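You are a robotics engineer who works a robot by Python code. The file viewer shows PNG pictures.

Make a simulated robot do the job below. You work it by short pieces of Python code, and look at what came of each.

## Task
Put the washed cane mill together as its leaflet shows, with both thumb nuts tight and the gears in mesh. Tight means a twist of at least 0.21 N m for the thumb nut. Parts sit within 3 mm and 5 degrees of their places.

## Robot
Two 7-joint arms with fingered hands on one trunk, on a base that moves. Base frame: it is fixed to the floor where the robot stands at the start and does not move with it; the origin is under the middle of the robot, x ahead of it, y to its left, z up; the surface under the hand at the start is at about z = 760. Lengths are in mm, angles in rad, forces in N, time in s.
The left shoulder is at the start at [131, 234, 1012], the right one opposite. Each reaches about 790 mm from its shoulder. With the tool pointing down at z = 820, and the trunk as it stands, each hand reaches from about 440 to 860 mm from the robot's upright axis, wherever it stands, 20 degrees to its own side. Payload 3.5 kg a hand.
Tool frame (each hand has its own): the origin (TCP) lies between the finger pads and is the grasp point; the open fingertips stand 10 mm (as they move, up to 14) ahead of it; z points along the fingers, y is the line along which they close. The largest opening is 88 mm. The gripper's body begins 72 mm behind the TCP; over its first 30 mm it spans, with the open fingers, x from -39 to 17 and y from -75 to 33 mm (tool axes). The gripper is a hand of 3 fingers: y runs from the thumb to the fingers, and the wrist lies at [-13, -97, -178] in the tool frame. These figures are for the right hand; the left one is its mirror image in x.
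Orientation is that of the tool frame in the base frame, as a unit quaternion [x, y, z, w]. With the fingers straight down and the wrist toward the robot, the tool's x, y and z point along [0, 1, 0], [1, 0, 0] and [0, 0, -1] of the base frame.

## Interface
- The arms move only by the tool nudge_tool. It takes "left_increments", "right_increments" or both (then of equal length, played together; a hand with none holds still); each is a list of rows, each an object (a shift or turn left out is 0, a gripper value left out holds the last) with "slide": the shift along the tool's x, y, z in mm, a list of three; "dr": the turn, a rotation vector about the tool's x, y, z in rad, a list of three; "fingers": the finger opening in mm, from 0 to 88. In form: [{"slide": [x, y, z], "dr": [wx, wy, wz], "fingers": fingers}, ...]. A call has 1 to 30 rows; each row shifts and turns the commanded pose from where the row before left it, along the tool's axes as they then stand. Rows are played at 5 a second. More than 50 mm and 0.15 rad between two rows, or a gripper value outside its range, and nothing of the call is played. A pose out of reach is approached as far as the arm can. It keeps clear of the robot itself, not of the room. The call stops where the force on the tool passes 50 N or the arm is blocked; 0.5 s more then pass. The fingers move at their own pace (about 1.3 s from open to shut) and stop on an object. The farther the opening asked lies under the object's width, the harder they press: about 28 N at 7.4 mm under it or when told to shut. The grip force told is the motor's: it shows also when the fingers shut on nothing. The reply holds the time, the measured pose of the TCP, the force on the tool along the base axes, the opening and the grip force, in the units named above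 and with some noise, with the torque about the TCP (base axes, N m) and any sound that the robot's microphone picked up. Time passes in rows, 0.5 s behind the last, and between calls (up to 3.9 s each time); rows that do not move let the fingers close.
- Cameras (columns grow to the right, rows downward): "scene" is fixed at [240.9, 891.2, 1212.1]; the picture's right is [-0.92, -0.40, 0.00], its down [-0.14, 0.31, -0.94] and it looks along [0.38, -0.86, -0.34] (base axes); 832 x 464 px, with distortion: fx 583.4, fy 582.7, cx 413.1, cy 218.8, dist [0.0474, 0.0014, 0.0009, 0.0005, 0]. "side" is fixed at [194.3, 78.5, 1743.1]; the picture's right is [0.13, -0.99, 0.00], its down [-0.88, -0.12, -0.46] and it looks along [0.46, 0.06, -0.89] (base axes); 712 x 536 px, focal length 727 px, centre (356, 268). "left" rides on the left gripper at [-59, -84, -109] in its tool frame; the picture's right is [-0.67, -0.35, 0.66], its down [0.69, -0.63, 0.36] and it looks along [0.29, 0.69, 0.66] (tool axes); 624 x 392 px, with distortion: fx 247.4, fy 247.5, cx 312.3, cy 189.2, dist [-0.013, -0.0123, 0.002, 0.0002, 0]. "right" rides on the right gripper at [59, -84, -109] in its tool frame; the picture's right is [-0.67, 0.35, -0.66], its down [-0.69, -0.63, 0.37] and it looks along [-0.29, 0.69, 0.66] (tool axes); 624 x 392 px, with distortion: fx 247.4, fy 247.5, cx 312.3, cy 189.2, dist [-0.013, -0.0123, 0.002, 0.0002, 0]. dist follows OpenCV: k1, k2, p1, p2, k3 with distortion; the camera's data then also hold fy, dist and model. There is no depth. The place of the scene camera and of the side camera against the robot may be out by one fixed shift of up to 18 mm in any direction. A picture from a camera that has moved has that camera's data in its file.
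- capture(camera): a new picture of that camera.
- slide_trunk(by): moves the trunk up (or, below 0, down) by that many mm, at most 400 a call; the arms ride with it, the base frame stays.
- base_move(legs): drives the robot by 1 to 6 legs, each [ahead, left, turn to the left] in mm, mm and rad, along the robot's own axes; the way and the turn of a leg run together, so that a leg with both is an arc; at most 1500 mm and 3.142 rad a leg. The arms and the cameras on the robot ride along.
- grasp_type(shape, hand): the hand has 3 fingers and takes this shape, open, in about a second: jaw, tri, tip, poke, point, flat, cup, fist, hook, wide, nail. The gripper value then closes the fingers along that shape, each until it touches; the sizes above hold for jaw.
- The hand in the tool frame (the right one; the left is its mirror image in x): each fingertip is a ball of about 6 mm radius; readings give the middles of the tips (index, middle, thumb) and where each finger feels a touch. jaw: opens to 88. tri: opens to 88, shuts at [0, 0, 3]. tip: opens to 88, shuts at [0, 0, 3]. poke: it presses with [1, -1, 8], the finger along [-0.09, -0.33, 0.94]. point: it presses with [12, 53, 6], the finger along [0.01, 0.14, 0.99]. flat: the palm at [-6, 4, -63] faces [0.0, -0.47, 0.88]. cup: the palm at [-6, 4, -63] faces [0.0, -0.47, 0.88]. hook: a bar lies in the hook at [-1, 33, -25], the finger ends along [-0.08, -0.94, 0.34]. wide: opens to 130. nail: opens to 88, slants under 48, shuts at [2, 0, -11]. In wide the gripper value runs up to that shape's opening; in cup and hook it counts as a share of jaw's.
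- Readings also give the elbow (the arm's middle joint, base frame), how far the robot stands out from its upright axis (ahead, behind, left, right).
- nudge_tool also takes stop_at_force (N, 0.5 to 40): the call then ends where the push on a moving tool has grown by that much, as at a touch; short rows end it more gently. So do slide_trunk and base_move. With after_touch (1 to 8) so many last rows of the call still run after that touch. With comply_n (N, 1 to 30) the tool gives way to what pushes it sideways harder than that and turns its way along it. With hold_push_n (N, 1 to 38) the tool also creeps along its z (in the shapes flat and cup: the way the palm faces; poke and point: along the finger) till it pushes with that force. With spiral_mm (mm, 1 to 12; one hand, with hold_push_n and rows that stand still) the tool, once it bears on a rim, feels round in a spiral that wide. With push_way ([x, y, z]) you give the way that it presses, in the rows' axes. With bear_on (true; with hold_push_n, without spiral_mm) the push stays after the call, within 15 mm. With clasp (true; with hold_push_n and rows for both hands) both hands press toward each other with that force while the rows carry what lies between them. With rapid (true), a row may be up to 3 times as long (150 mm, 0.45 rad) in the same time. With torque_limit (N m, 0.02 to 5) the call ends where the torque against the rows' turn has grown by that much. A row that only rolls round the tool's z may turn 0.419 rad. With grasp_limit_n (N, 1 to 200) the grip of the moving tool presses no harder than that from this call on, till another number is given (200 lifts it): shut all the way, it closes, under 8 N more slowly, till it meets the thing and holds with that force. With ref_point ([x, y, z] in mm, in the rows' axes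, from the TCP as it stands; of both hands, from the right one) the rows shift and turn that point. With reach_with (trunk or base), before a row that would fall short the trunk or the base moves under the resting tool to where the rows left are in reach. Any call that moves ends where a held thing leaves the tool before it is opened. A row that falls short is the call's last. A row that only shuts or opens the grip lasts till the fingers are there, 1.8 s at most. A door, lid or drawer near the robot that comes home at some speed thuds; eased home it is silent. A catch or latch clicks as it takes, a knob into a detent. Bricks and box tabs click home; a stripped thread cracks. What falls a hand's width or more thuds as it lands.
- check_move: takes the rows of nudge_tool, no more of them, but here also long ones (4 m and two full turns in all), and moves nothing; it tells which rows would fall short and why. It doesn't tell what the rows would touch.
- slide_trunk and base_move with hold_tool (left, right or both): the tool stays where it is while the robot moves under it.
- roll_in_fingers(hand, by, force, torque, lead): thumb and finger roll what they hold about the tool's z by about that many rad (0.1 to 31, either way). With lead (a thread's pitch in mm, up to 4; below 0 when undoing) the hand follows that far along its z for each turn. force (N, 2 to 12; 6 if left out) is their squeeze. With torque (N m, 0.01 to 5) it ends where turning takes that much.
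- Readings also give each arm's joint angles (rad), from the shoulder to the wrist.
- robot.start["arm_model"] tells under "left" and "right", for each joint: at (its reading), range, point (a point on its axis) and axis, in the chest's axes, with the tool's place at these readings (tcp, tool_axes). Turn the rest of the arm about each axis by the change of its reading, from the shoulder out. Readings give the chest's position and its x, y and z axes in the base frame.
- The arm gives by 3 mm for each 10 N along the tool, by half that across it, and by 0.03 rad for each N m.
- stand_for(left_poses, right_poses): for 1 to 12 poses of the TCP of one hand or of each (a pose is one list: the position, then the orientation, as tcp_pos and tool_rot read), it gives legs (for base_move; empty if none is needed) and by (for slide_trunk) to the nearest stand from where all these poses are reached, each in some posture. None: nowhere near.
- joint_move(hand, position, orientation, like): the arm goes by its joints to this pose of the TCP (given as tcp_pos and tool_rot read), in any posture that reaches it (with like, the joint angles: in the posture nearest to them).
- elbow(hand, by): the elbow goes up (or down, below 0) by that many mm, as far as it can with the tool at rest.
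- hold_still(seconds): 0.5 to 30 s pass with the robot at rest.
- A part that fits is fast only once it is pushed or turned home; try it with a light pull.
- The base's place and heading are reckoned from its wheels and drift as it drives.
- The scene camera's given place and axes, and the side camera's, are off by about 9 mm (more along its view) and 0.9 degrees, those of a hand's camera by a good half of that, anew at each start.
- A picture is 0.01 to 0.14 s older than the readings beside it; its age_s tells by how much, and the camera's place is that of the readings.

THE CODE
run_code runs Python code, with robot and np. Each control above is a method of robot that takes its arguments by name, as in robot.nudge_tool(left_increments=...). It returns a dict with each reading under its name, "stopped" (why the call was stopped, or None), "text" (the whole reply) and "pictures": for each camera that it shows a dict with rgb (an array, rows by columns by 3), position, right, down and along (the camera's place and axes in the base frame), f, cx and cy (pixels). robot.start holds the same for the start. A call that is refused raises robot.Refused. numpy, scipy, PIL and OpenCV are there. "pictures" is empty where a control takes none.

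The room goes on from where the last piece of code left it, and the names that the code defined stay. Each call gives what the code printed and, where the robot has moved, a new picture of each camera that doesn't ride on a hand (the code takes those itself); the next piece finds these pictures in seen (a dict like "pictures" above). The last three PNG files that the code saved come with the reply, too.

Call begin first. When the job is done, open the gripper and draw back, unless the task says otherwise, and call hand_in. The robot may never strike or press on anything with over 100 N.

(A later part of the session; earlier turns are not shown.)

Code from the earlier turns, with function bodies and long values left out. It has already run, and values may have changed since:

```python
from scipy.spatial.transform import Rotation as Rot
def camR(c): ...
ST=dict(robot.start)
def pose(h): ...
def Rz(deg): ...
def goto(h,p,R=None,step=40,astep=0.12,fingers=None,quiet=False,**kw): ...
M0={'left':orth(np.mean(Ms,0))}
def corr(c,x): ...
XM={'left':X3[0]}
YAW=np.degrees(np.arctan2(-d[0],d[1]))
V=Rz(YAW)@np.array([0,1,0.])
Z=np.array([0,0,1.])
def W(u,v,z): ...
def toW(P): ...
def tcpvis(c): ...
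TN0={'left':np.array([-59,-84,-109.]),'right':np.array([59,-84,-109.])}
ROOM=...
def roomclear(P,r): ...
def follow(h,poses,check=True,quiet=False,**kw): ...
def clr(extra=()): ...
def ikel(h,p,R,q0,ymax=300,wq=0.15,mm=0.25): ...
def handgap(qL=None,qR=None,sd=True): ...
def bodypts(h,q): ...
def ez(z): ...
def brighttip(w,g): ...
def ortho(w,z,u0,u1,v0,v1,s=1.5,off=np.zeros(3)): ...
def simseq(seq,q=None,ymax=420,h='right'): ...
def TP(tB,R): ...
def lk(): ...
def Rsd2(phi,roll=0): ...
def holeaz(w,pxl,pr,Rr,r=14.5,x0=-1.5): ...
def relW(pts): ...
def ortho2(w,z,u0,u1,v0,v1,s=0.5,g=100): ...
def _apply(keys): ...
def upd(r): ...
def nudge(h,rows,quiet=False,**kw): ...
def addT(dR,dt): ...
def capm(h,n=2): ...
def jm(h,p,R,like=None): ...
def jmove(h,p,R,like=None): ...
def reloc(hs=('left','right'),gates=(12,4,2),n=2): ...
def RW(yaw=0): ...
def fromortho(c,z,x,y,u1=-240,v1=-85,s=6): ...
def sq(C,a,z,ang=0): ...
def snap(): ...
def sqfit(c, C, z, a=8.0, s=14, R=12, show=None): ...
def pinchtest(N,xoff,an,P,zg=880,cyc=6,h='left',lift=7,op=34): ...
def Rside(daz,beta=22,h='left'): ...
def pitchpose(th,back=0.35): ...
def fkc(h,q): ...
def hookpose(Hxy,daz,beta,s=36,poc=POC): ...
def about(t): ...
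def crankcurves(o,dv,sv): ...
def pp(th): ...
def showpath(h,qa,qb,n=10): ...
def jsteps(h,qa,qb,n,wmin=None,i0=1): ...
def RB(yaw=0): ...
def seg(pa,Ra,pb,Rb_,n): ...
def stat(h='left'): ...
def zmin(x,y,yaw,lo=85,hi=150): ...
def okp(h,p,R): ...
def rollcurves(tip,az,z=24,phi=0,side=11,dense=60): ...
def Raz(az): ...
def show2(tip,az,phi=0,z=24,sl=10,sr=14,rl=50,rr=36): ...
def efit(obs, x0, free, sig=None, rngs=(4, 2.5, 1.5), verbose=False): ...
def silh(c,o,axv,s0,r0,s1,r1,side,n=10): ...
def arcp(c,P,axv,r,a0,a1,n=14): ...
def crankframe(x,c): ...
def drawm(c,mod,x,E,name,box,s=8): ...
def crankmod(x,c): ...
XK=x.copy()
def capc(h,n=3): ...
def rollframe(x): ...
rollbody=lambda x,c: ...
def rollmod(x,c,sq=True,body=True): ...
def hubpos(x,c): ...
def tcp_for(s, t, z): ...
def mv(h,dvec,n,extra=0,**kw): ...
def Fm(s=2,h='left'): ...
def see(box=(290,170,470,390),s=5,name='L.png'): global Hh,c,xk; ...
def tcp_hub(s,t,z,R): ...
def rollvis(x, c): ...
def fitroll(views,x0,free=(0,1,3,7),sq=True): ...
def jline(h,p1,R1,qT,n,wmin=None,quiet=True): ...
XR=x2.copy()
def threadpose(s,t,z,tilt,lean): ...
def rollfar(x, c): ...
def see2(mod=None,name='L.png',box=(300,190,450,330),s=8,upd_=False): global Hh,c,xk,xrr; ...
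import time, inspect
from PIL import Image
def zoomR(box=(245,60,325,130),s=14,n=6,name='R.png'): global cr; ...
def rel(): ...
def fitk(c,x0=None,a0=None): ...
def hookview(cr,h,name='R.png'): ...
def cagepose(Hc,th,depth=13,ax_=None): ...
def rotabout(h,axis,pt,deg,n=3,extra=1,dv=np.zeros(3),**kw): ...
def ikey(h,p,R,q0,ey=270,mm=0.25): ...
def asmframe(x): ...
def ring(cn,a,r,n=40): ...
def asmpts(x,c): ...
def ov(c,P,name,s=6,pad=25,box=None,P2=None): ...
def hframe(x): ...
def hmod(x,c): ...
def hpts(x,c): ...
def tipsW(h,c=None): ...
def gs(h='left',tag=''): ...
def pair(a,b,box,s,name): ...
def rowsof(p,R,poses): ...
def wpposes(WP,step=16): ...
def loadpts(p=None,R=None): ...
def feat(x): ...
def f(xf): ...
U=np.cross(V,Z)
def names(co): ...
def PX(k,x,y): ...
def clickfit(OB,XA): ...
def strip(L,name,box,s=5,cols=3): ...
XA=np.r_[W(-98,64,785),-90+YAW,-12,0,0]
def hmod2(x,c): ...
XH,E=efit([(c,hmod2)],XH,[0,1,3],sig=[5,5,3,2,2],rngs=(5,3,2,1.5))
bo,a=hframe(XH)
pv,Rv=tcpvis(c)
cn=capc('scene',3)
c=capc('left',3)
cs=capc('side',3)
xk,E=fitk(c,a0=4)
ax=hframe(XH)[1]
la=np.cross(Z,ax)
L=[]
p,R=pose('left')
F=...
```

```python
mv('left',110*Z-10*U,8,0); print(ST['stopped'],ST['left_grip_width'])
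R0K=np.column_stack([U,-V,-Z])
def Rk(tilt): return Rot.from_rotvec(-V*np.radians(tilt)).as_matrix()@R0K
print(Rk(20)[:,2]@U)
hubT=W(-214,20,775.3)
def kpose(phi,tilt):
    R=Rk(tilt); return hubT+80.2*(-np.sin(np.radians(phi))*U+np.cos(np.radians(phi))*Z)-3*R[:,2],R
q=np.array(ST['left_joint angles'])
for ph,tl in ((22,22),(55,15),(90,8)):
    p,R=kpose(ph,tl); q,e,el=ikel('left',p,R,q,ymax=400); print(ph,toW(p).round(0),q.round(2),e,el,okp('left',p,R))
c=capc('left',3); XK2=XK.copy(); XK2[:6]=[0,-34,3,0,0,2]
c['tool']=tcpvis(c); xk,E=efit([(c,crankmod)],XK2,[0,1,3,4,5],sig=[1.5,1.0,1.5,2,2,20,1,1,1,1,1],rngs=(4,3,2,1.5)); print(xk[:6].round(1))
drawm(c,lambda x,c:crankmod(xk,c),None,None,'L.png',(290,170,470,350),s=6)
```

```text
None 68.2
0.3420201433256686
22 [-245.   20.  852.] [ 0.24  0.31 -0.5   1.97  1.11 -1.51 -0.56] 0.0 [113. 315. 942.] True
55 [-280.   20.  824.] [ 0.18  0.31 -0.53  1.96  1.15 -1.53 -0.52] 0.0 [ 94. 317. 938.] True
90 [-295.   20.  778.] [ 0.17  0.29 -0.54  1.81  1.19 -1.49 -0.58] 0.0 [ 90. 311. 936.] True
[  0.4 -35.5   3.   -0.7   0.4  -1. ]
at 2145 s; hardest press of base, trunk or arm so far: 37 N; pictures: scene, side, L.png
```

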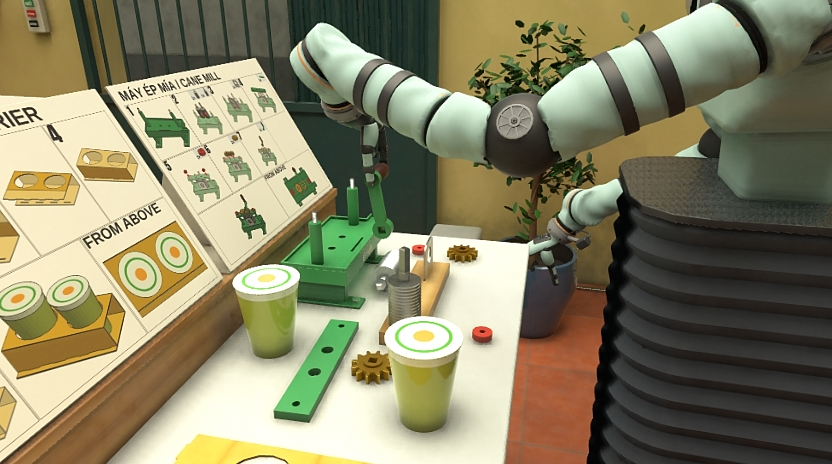

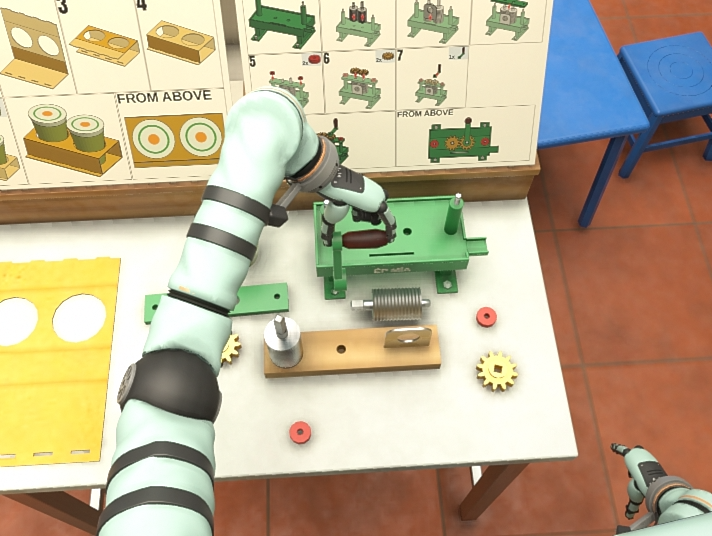

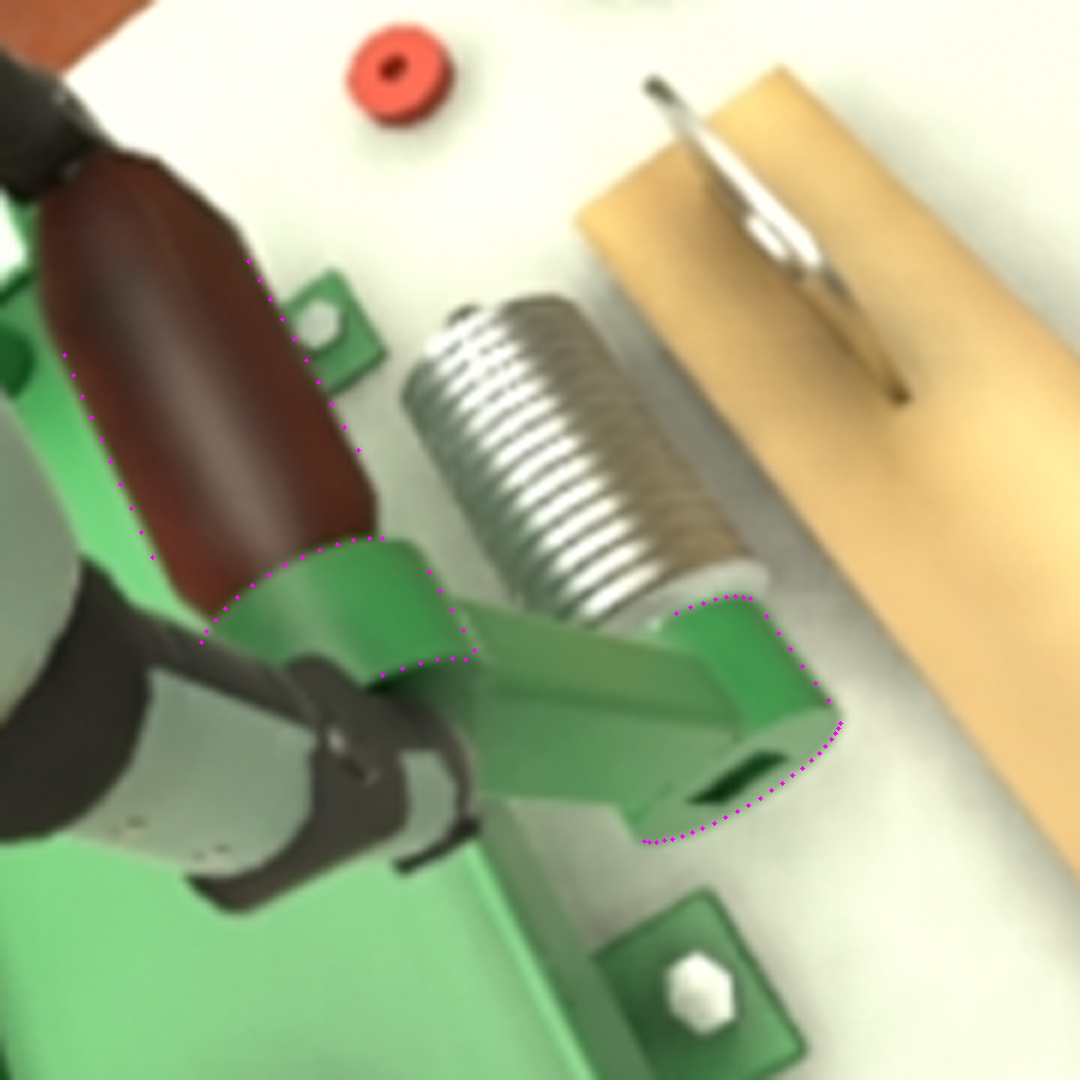

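```python
p1,R1=kpose(24,24)
follow('left',seg(*pose('left'),W(-240,22,972),Rk(10),8)+seg(W(-240,22,972),Rk(10),p1+14*Z,R1,7),quiet=True); stat('left'); print(clr())
c=capc('left',2); c['tool']=tcpvis(c); xk,E=efit([(c,crankmod)],xk,[0,1,3,4,5],sig=[1.5,1.0,1.5,2,2,20,1,1,1,1,1],rngs=(5,3,2,1.5)); print(xk[:6].round(1))
o_,dv_,sv_,av_=crankframe(xk,c); print('hub',toW(o_+80.2*dv_).round(1),'boss',toW(o_).round(1))
drawm(c,lambda x,c:crankmod(xk,c),None,None,'L.png',(290,170,520,380),s=5)
```

```text
left B [385.1  50.8 864.9] q [ 0.19  0.24 -0.45  2.03  1.08 -1.58 -0.59] elb [101. 298. 934.] clr (np.float64(74.4114706839023), 'plate') w 66.2 
(73, 'table')
[ -0.3 -35.8   3.   -0.8   0.3  -6.5]
hub [-223.1   55.6  785. ] boss [-247.1   56.4  861.5]
at 2148 s; hardest press of base, trunk or arm so far: 37 N; pictures: scene, side, L.png
```

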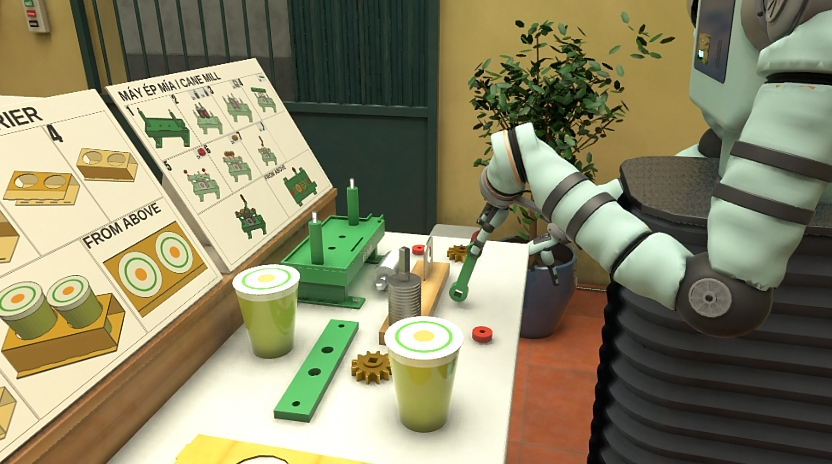

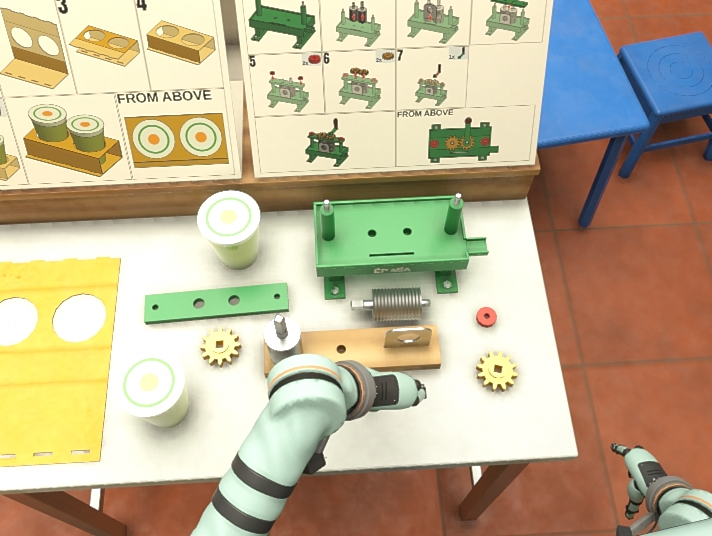

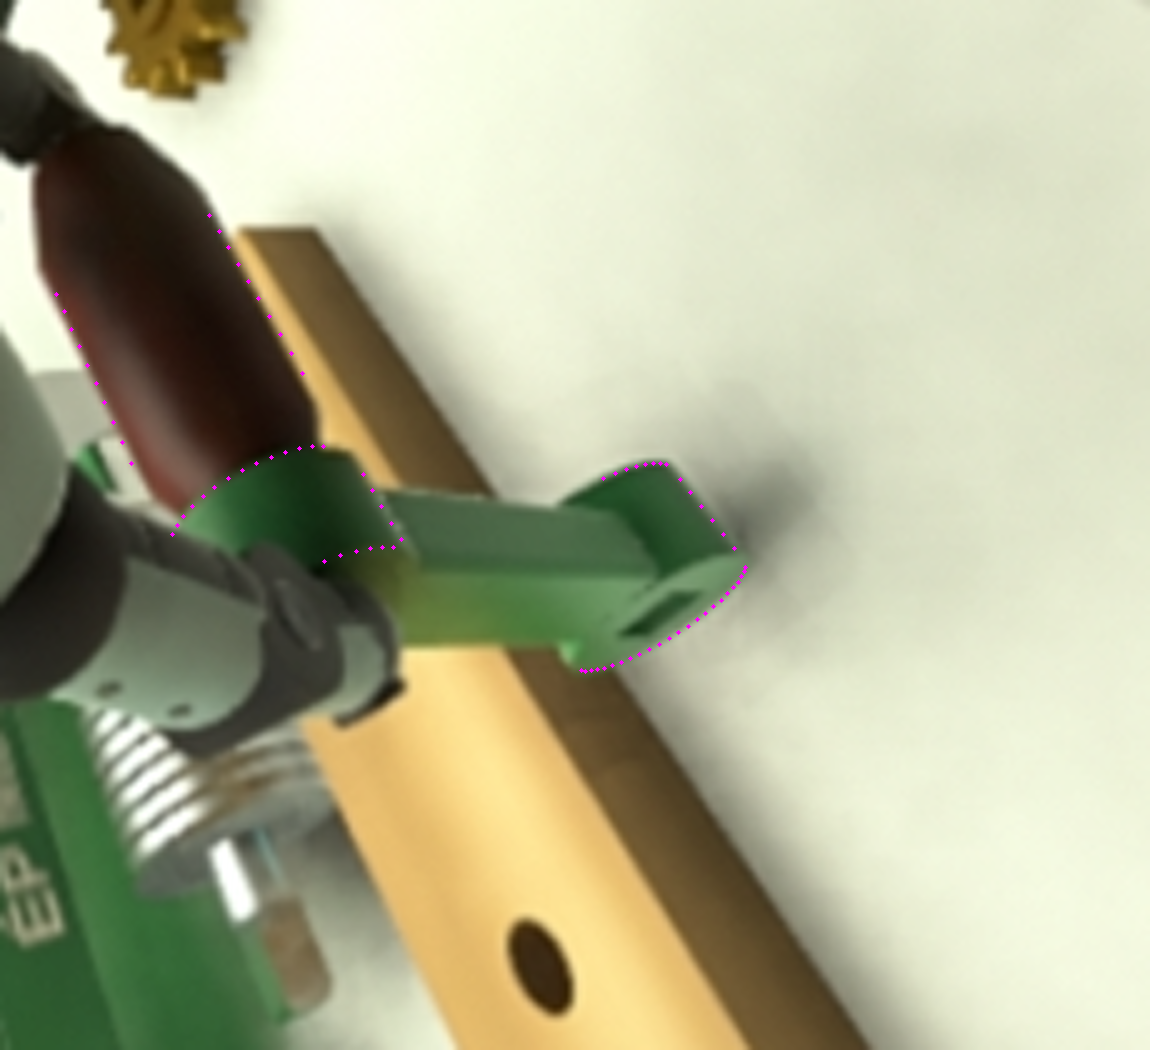

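```python
mv('left',12*U-6*Z,3,0,grasp_limit_n=11); mv('left',-8*Z,8,0,stop_at_force=1.5); print(ST['stopped'] and 'touch',Fm(0.6),toW(pose('left')[0]).round(1))
p,R=pose('left'); hb=p+3*R[:,2]+80.2*(np.sin(np.radians(17))*U-np.cos(np.radians(17))*Z); print(toW(hb).round(1))
def kp(phi,tilt):
    R=Rk(tilt); return hb-U*14.3*np.radians(min(phi,37)-17)+80.2*(-np.sin(np.radians(phi))*U+np.cos(np.radians(phi))*Z)-3*R[:,2],R
if abs(toW(hb)[2]-775.3)<4:
    for phs in ((21,25,29,33,37),(43,49,55,61,67),(73,79,85,89)):
        follow('left',[kp(f_,24-16*(f_-17)/73) for f_ in phs],quiet=True,check=False); F=Fm(0.6); print(phs[-1],toW(pose('left')[0]).round(1),F,ST['left_grip_width'],ST['left_touch'])
        if ST['stopped'] or np.abs(F).max()>6: break
c=capc('left',2); Image.fromarray(c['rgb']).resize((1248,784),Image.BICUBIC).save('L0.png')
```

```text
touch [-0.15 -0.32 -1.63] [-236.7   20.8  855. ]
[-212.    20.9  775.6]
37 [-266.9   19.5  841. ] [ 0.17 -1.08  0.38] 66.3 [[0.2, 34.8, 3.5], None, [0.2, -34.6, 3.5]]
67 [-291.4   22.6  810.4] [ 0.19  0.23 -1.01] 66.3 [[0.5, 33.2, 4.5], None, [-0.2, -33.4, 3.4]]
89 [-294.7   19.9  779.9] [-0.27  0.11 -1.07] 66.1 [[0.2, 34.1, 4.2], None, [-1.2, -33.5, 3.2]]
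at 2157 s; hardest press of base, trunk or arm so far: 37 N; pictures: scene, side, L0.png
```

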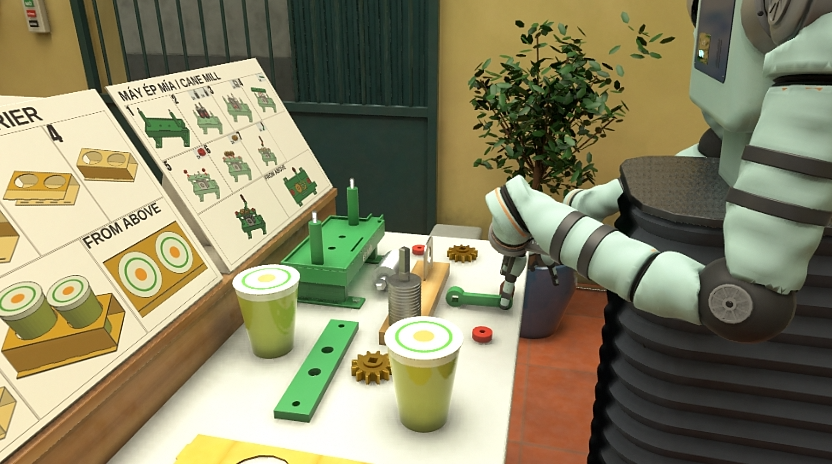

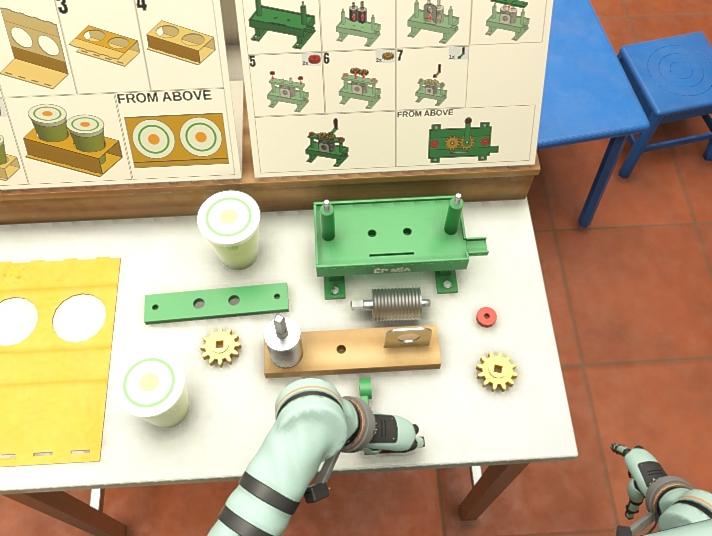

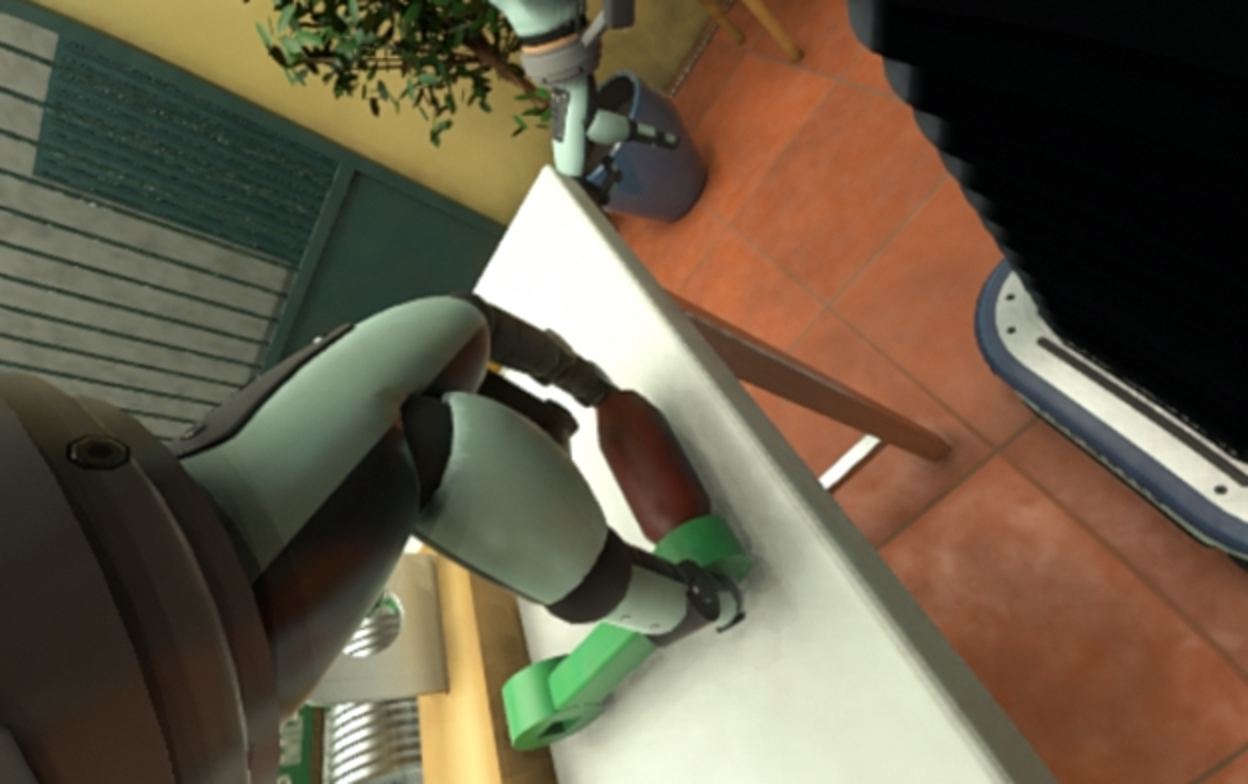

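```python
mv('left',2*U-7*Z,8,0,stop_at_force=1.8); print(ST['stopped'] and 'touch',Fm(0.6),toW(pose('left')[0]).round(1))
nudge('left',[{'fingers':80},{},{}],quiet=True); print(Fm(0.5),ST['left_touch'])
mv('left',30*Z,3,0); mv('left',130*Z+30*U,5,1); stat('left')
qr=np.array(ST['right_joint angles']); stat('right'); print(toW(pose('right')[0]).round(0))
```

```text
touch [-0.06  0.59 -0.13] [-295.7   19.4  775.2]
[-0.21  0.06 -0.05] None
left B [367.9  49.2 935. ] q [ 0.44  0.35 -0.46  2.09  1.54 -1.95 -0.03] elb [178. 321. 972.] clr (np.float64(101.6328569277744), 'lroller') w 79.7 
right B [ 300.7 -308.   629.5] q [-0.28  0.36 -0.2   1.54  0.36 -0.6   0.33] elb [ -48. -340.  952.] clr (np.float64(73.0897675797248), 'table') w 83.1 
[-333. -339.  630.]
at 2165 s; hardest press of base, trunk or arm so far: 37 N; pictures: scene, side
```

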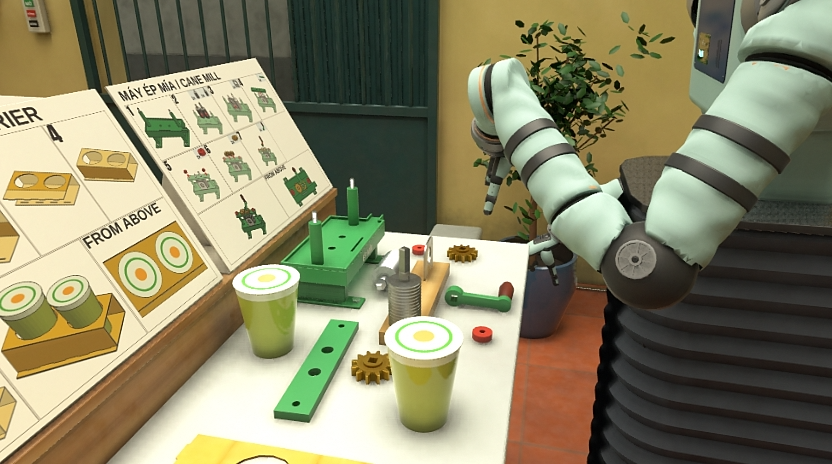

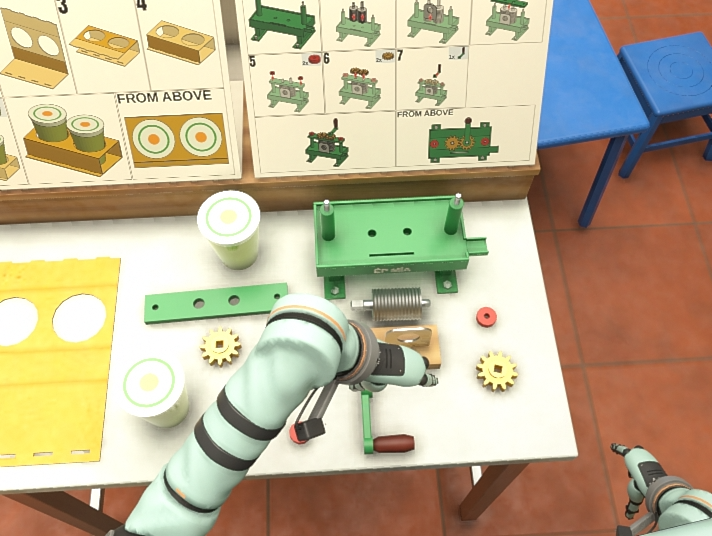

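```python
print(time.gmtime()[3:5])
ROOM['crankT']=((-310,-15,760),(-198,58,790)); ROOM['sroller']=((-130,-56,760),(-74,66,810)); ROOM['gear2']=((-231,-172,760),(-169,-110,782))
mv('right',330*Z,10,0); stat('right')
def camof(h,p,R):
    n=corr({'position':TN0[h],'right':M0[h][:,0],'down':M0[h][:,1],'along':M0[h][:,2]},XM[h])
    return p+R@n['position'],camR(n)@R.T
def findview(h,tgts,dist,N=3000,seed=0,other=(),elev=(15,50),azr=(-180,180),minclr=35,top=4):
    rs=np.random.RandomState(seed); n=corr({'position':TN0[h],'right':M0[h][:,0],'down':M0[h][:,1],'along':M0[h][:,2]},XM[h]); Cn=camR(n); out=[]; sg=-1 if h=='right' else 1
    T=np.mean(tgts,0); qc=np.array(ST[h+'_joint angles'])
    for k in range(N):
        az=np.radians(rs.uniform(*azr)); el=np.radians(rs.uniform(*elev)); d=np.cos(el)*(np.cos(az)*U+np.sin(az)*V)-np.sin(el)*Z; C=T-dist*d
        dc=np.array([sg*rs.uniform(0.25,0.8),rs.uniform(-0.45,0.45),1]); dc/=np.linalg.norm(dc); dt=Cn.T@dc
        R=Rot.from_rotvec(d*rs.uniform(0,6.283)).as_matrix()@Rot.align_vectors([d],[dt])[0].as_matrix(); p=C-R@n['position']
        s=-sg; pts=[(p+R@np.array(v),r) for v,r in [((0,25,0),18),((0,-25,0),15),((0,35,-45),25),((0,-35,-55),28),((0,-20,-90),35),((-13*s,-60,-135),50),((59*s,-84,-109),22),((-13*s,-97,-178),55)]]
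        cl=min(roomclear(P,r)[0] for P,r in pts)
        if cl<minclr: continue
        if other and min(np.linalg.norm(P-Q)-r-rq for P,r in pts for Q,rq in other)<minclr+15: continue
        out.append((np.linalg.norm(Rot.from_matrix(R@pose(h)[1].T).as_rotvec()),p,R,cl,np.degrees(az),np.degrees(el)))
    out.sort(key=lambda t:t[0]); res=[]
    for t in out[:25]:
        q,e,el=ikel(h,t[1],t[2],qc,ymax=450)
        if e<1 and min(roomclear(P,r)[0] for P,r in bodypts(h,q))>minclr-5:
            res.append((t[1],t[2],q)); print(toW(t[1]).round(0),'rot %.0f clr %.0f az %.0f el %.0f'%(np.degrees(t[0]),*t[3:]),q.round(2),el)
            if len(res)>=top: break
    return res
ql=np.array(ST['left_joint angles']); oth=[]
for P in (W(0,26,930),W(-98,55,880),W(-104,52,790)):
    q,e,el=ikel('left',P,RW(0),np.array([1,0.2,-0.5,1,1.2,-1.8,1.2]),ymax=400); print('left',q.round(2),e,el); oth+=bodypts('left',q)
VR=findview('right',[W(0,26,835)],250,other=oth,azr=(25,70),elev=(12,30))
```

```text
(6, 33)
   !! right hand out of reach, approached as far as the arm can: row 9 (row 9: joint 4 at its end (1 is at the shoulder); short by 10.0 mm and 0.0 rad)
right B [ 300.9 -305.7  915. ] q [-0.31  0.83  0.    2.51  0.95 -1.58  1.04] elb [ -37. -459. 1034.] clr (np.float64(168.83235059127466), 'table') w 83.1 
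left [ 1.05  0.24 -0.67  1.08  0.78 -1.48  1.2 ] 0.0 [ 309.  245. 1084.]
left [ 0.7   0.35 -0.67  1.58  0.7  -1.66  1.36] 0.0 [ 241.  303. 1010.]
left [ 0.65  0.32 -0.8   1.37  0.51 -1.35  1.33] 0.0 [226. 294. 996.]
at 2167 s; hardest press of base, trunk or arm so far: 37 N; pictures: scene, side
```

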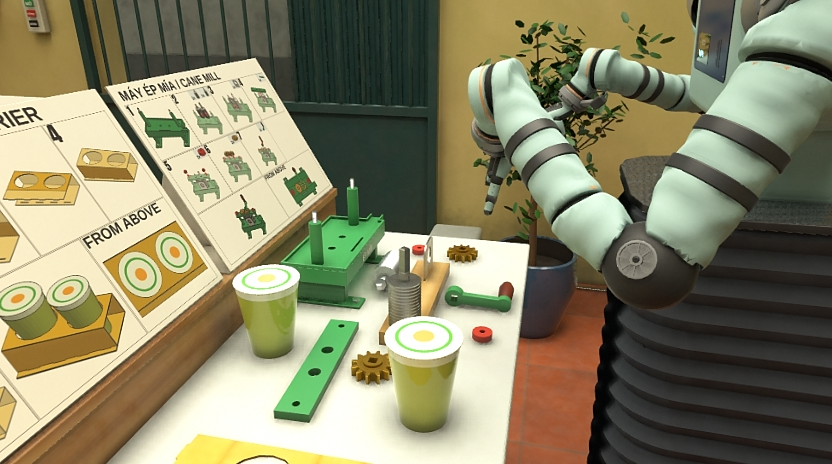

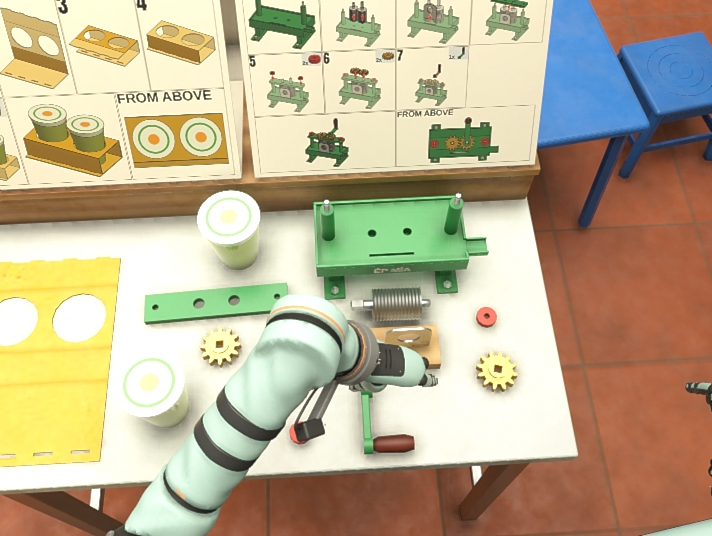

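```python
for dist in (250,300):
    print(dist); VR=findview('right',[W(0,26,835)],dist,N=5000,other=oth,azr=(25,80),elev=(12,35),minclr=22,top=5)
    if VR: break
```

```text
250
[ -22. -156.  846.] rot 24 clr 24 az 55 el 29 [ 0.71  0.47 -0.59  1.18  0.97 -0.79  0.67] [ 244. -332. 1025.]
[ -77. -141.  859.] rot 29 clr 25 az 30 el 21 [ 0.45  0.41 -0.7   1.62 -0.07 -1.01  1.46] [ 175. -329.  973.]
[ -70. -105.  870.] rot 57 clr 22 az 28 el 26 [ 0.25  0.07 -0.36  1.51 -0.46 -0.5   1.67] [ 114. -244.  934.]
[-35. -55. 929.] rot 60 clr 23 az 37 el 29 [ 0.75  0.54 -0.91  1.3   0.89  0.1   0.25] [ 247. -346. 1035.]
[-57. -51. 903.] rot 65 clr 30 az 34 el 18 [ 0.65  0.49 -0.86  1.28  0.3   0.22  0.51] [ 225. -338. 1010.]
at 2167 s; hardest press of base, trunk or arm so far: 37 N; pictures: none, as the robot has not moved
```

```python
ROOM['spout']=((-55,-140,815),(-20,-105,840))
pV,RV,qV=VR[1]; pV=pV-12*V+5*Z
nudge('right',[{'fingers':12}],quiet=True,grasp_limit_n=10)
r=follow('right',seg(*pose('right'),pV+70*Z-40*U-30*V,RV,9)+seg(pV+70*Z-40*U-30*V,RV,pV,RV,4),quiet=True); stat('right')
r=follow('left',seg(*pose('left'),W(-150,45,935),RW(0),14),quiet=True); stat('left'); print(handgap(sd=False))
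reloc()
cr=capc('right',2); c=capc('left',2)
Image.fromarray(cr['rgb']).resize((1248,784),Image.BICUBIC).save('R.png'); Image.fromarray(c['rgb']).resize((1248,784),Image.BICUBIC).save('L.png')
```

```text
right B [ 554.2 -121.7  867.7] q [ 0.33  0.28 -0.48  1.68 -0.06 -0.95  1.16] elb [ 141. -302.  953.] clr (np.float64(26.762542882717256), 'spout') w 11.6 
left B [481.9  76.5 934.7] q [ 0.58  0.22 -0.52  1.89  0.76 -2.08  1.42] elb [208. 275. 981.] clr (np.float64(81.65474693590875), 'lroller') w 79.7 
103.23912016526924
reloc [-0.82 -0.92  0.05] [173, 39] med 0.19
base uv [-634.  -31.] hd -0.1
at 2176 s; hardest press of base, trunk or arm so far: 37 N; pictures: scene, side, R.png, L.png
```

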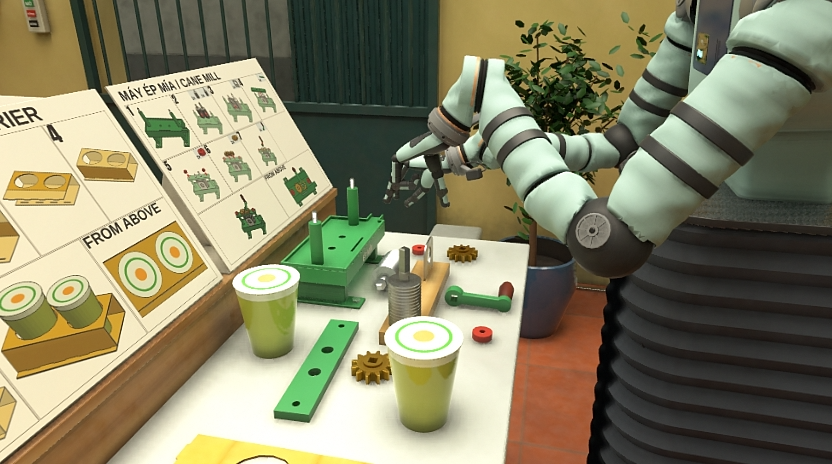

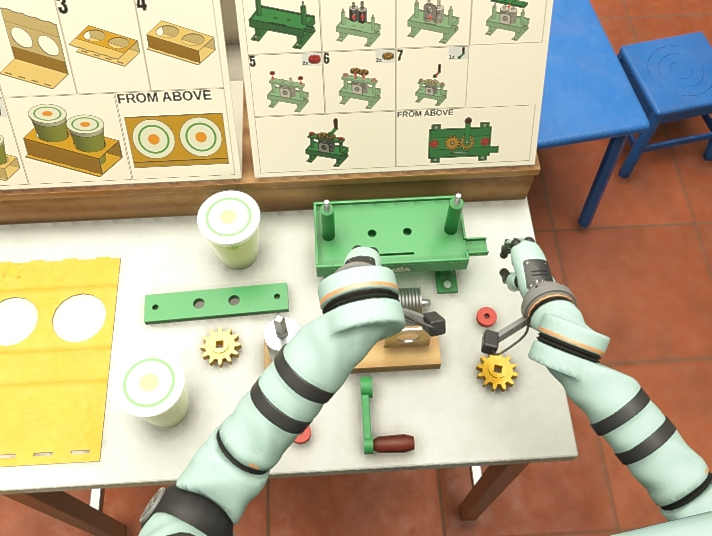

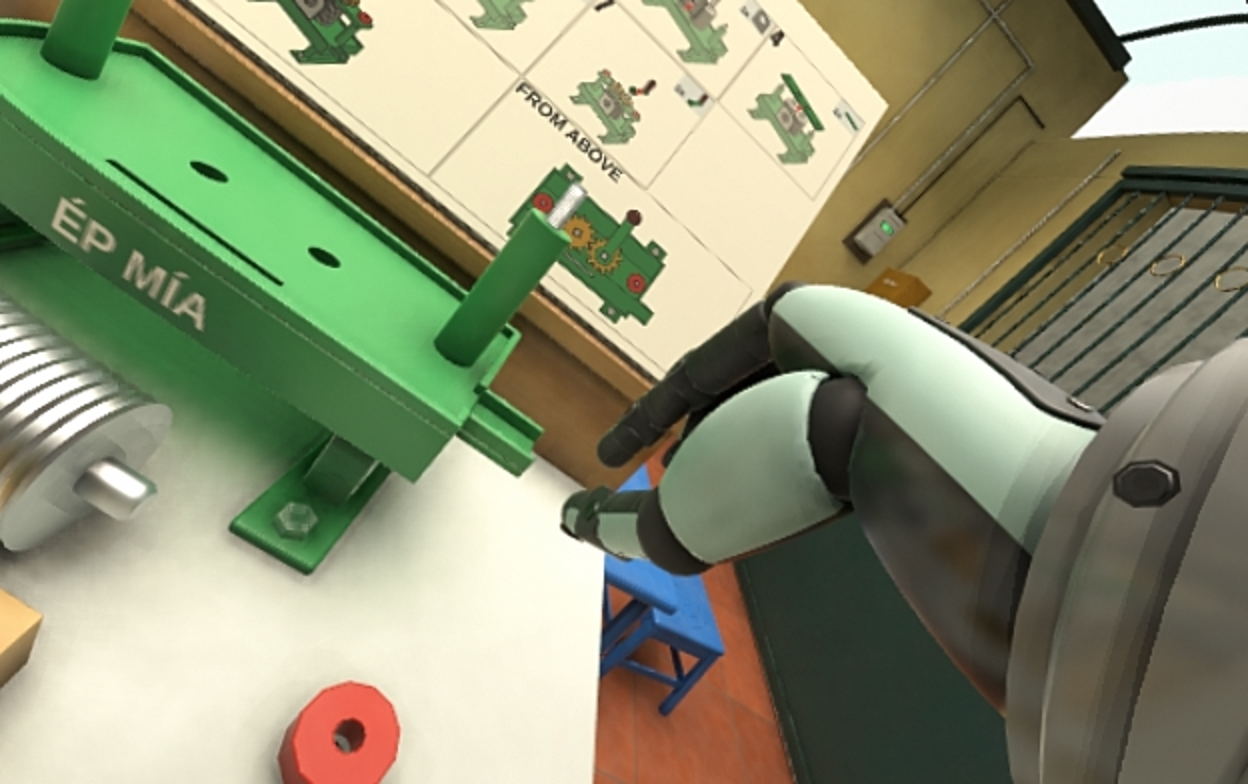

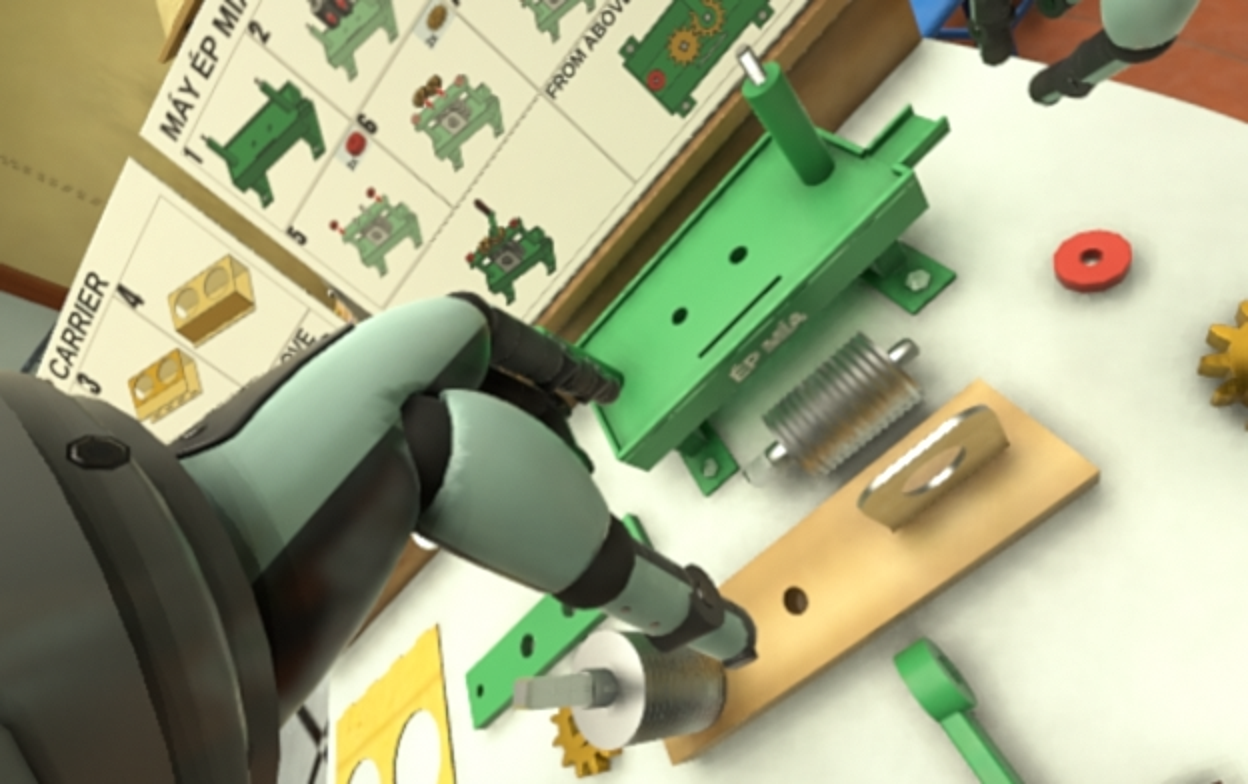

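```python
def bodyonly(x,c):
    o,ax,la=rollframe(x); im=c['rgb'].astype(float); rb,Lb,sj=x[4],x[5],x[6]
    return [(silh(c,o,ax,sj+6,rb,sj+Lb-6,rb,1,14),im,10),(silh(c,o,ax,sj+6,rb,sj+Lb-6,rb,-1,14),im,10),(arcp(c,o+(sj+Lb)*ax,ax,rb-0.5,-70,70,16),im,15),(arcp(c,o+sj*ax,ax,rb-1.0,-65,65,14),im,15)]
XS=XR.copy(); XS[:3]=W(-97,64,785); XS[3]=-90+YAW
XS,E=efit([(c,bodyonly)],XS,[0,1,3],sig=[3,3,3,3,1,2,2,15,0.5],rngs=(3,2,1.5)); print(toW(XS[:3]).round(1),XS[3]-YAW)
def sqpts(x):
    o,ax,la=rollframe(x); ph=np.radians(x[7]); n1=np.cos(ph)*Z-np.sin(ph)*la; n2=np.sin(ph)*Z+np.cos(ph)*la
    return np.vstack([[o+s*ax+5.5*(i*n1+j*n2) for s in np.linspace(2.5,19,6)] for i,j in((1,1),(1,-1),(-1,1),(-1,-1))])
XS[7]=-9
ov(c,np.vstack([m[0] for m in bodyonly(XS,c)]),'L.png',10,pad=25,P2=sqpts(XS))
u0=toW(rollframe(XS)[0]+70*rollframe(XS)[1])
nudge('left',[{'fingers':0},{}],quiet=True,grasp_limit_n=6)
goto('left',W(u0[0]+3,u0[1]+8,880),RW(0),step=20,quiet=True); goto('left',W(u0[0]+3,u0[1]+8,828),RW(0),step=12,quiet=True); print(toW(pose('left')[0]).round(1),ST['stopped'])
mv('left',-12*Z,12,0,stop_at_force=2); print(toW(pose('left')[0]).round(1),ST['stopped'] and 'touch'); ax=-V.copy(); la=U.copy(); print(Fm(0.6),ST['left_touch'])
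```

```text
[-95.3  64.4 785. ] -91.17237327394665
[-94.9   4.1 827.3] None
[-94.6   3.5 816. ] touch
[-0.35 -0.02  1.88] None
at 2188 s; hardest press of base, trunk or arm so far: 37 N; pictures: scene, side, L.png
```

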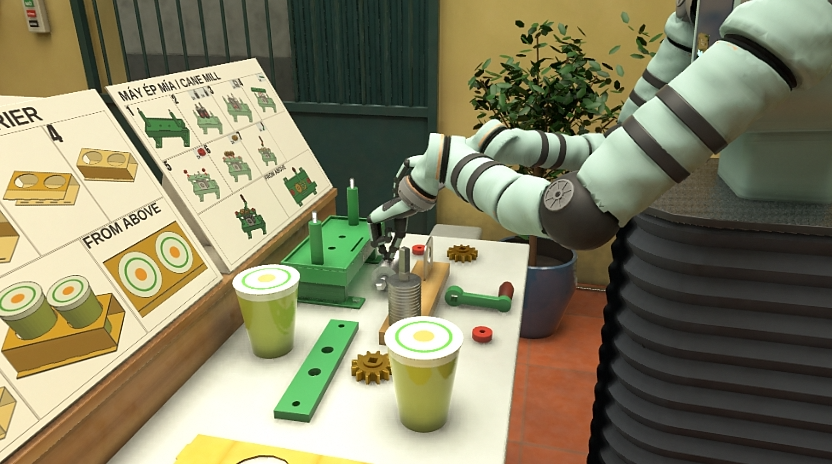

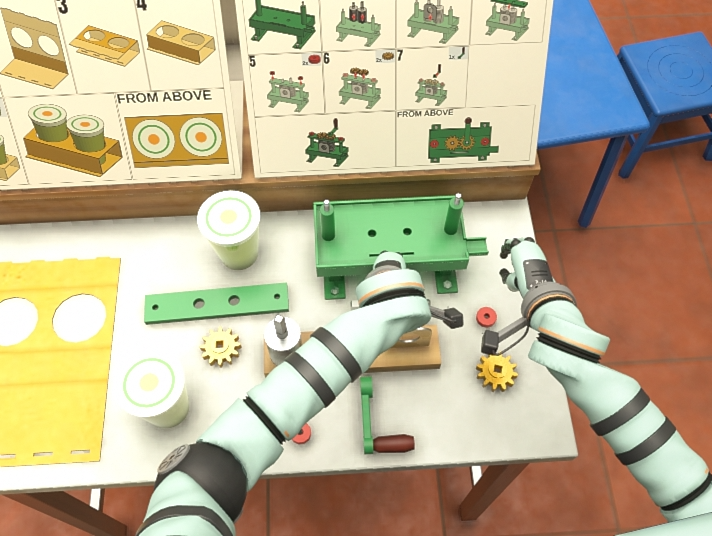

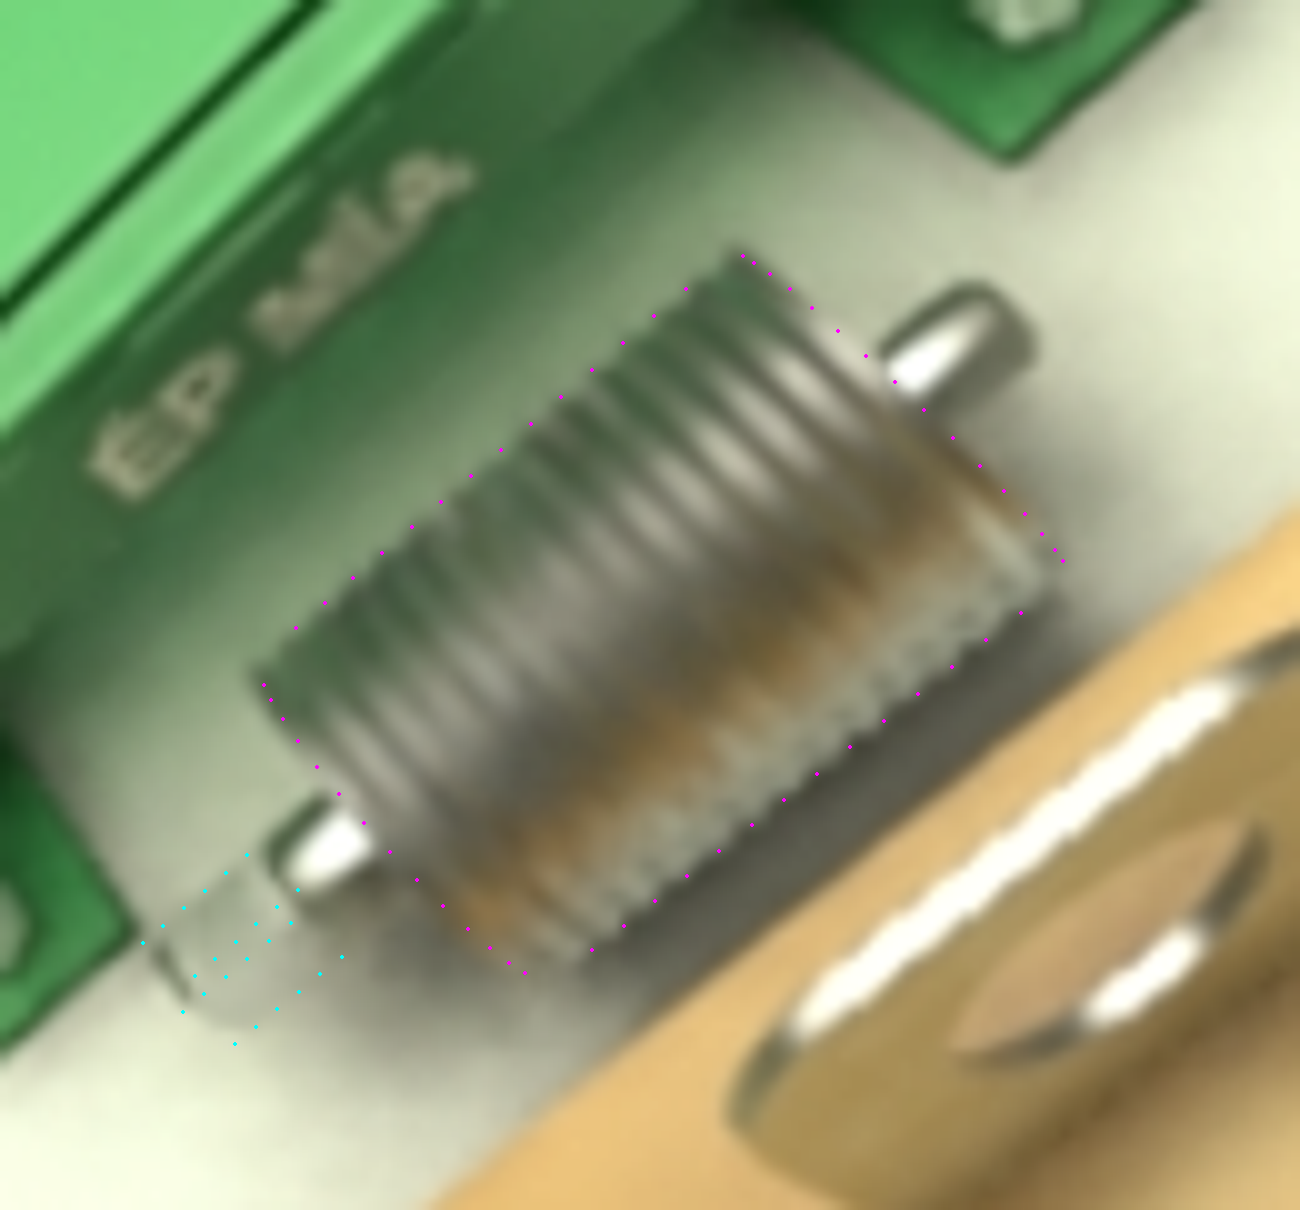

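```python
mv('left',-0.6*Z,1,1); print(Fm(0.5))
for i in range(3):
    mv('left',-5*U,4,1); F=Fm(0.5); print(toW(pose('left')[0]).round(1),F)
    if F[2]<2: mv('left',-0.6*Z,1,0)
    if ST['stopped'] or F[2]>9: break
mv('left',12*Z,4,0); print(Fm(0.5))
def Rt(tilt,roll=0,yaw=0):  # tilt>0: wrist toward the front; roll>0: wrist toward +v
    return Rz(yaw)@Rot.from_rotvec(-V*np.radians(tilt)).as_matrix()@Rot.from_rotvec(-U*np.radians(roll)).as_matrix()@RW(0)
print((Rt(9)[:,2]@U).round(2),(Rt(0,20)[:,2]@V).round(2))
goto('left',W(-108,52,850),Rt(9),step=12,fingers=26,quiet=True); stat('left')
c=capc('left',4); cn=capc('scene',4); cr=capc('right',3)
XS[:3]-=7.5*U; XS[7]=9
XS,E=efit([(c,bodyonly)],XS,[0,1,3],sig=[3,3,3,3,1,2,2,15,0.5],rngs=(4,2,1.5)); print(toW(XS[:3]).round(1),XS[3]-YAW)
ov(c,np.vstack([m[0] for m in bodyonly(XS,c)]),'L.png',8,pad=40,P2=sqpts(XS)); ov(cn,sqpts(XS),'N.png',20,pad=20)
```

```text
[ 0.04 -0.25  1.86]
[-98.4   3.4 818.1] [0.38 0.97 2.93]
[-104.4    3.   817.1] [0.13 0.23 4.37]
[-109.1    3.8  817.2] [-0.21  0.28  2.3 ]
[-0.18  0.01 -0.11]
0.16 -0.34
left B [525.4  86.1 851.3] q [ 0.58  0.37 -0.75  1.65  0.41 -1.48  1.39] elb [215. 311. 989.] clr (np.float64(20.979992033634502), 'mill') w 26.7 
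[-103.2   63.9  785. ] -91.01902337468752
at 2197 s; hardest press of base, trunk or arm so far: 37 N; pictures: scene, side, L.png, N.png
```

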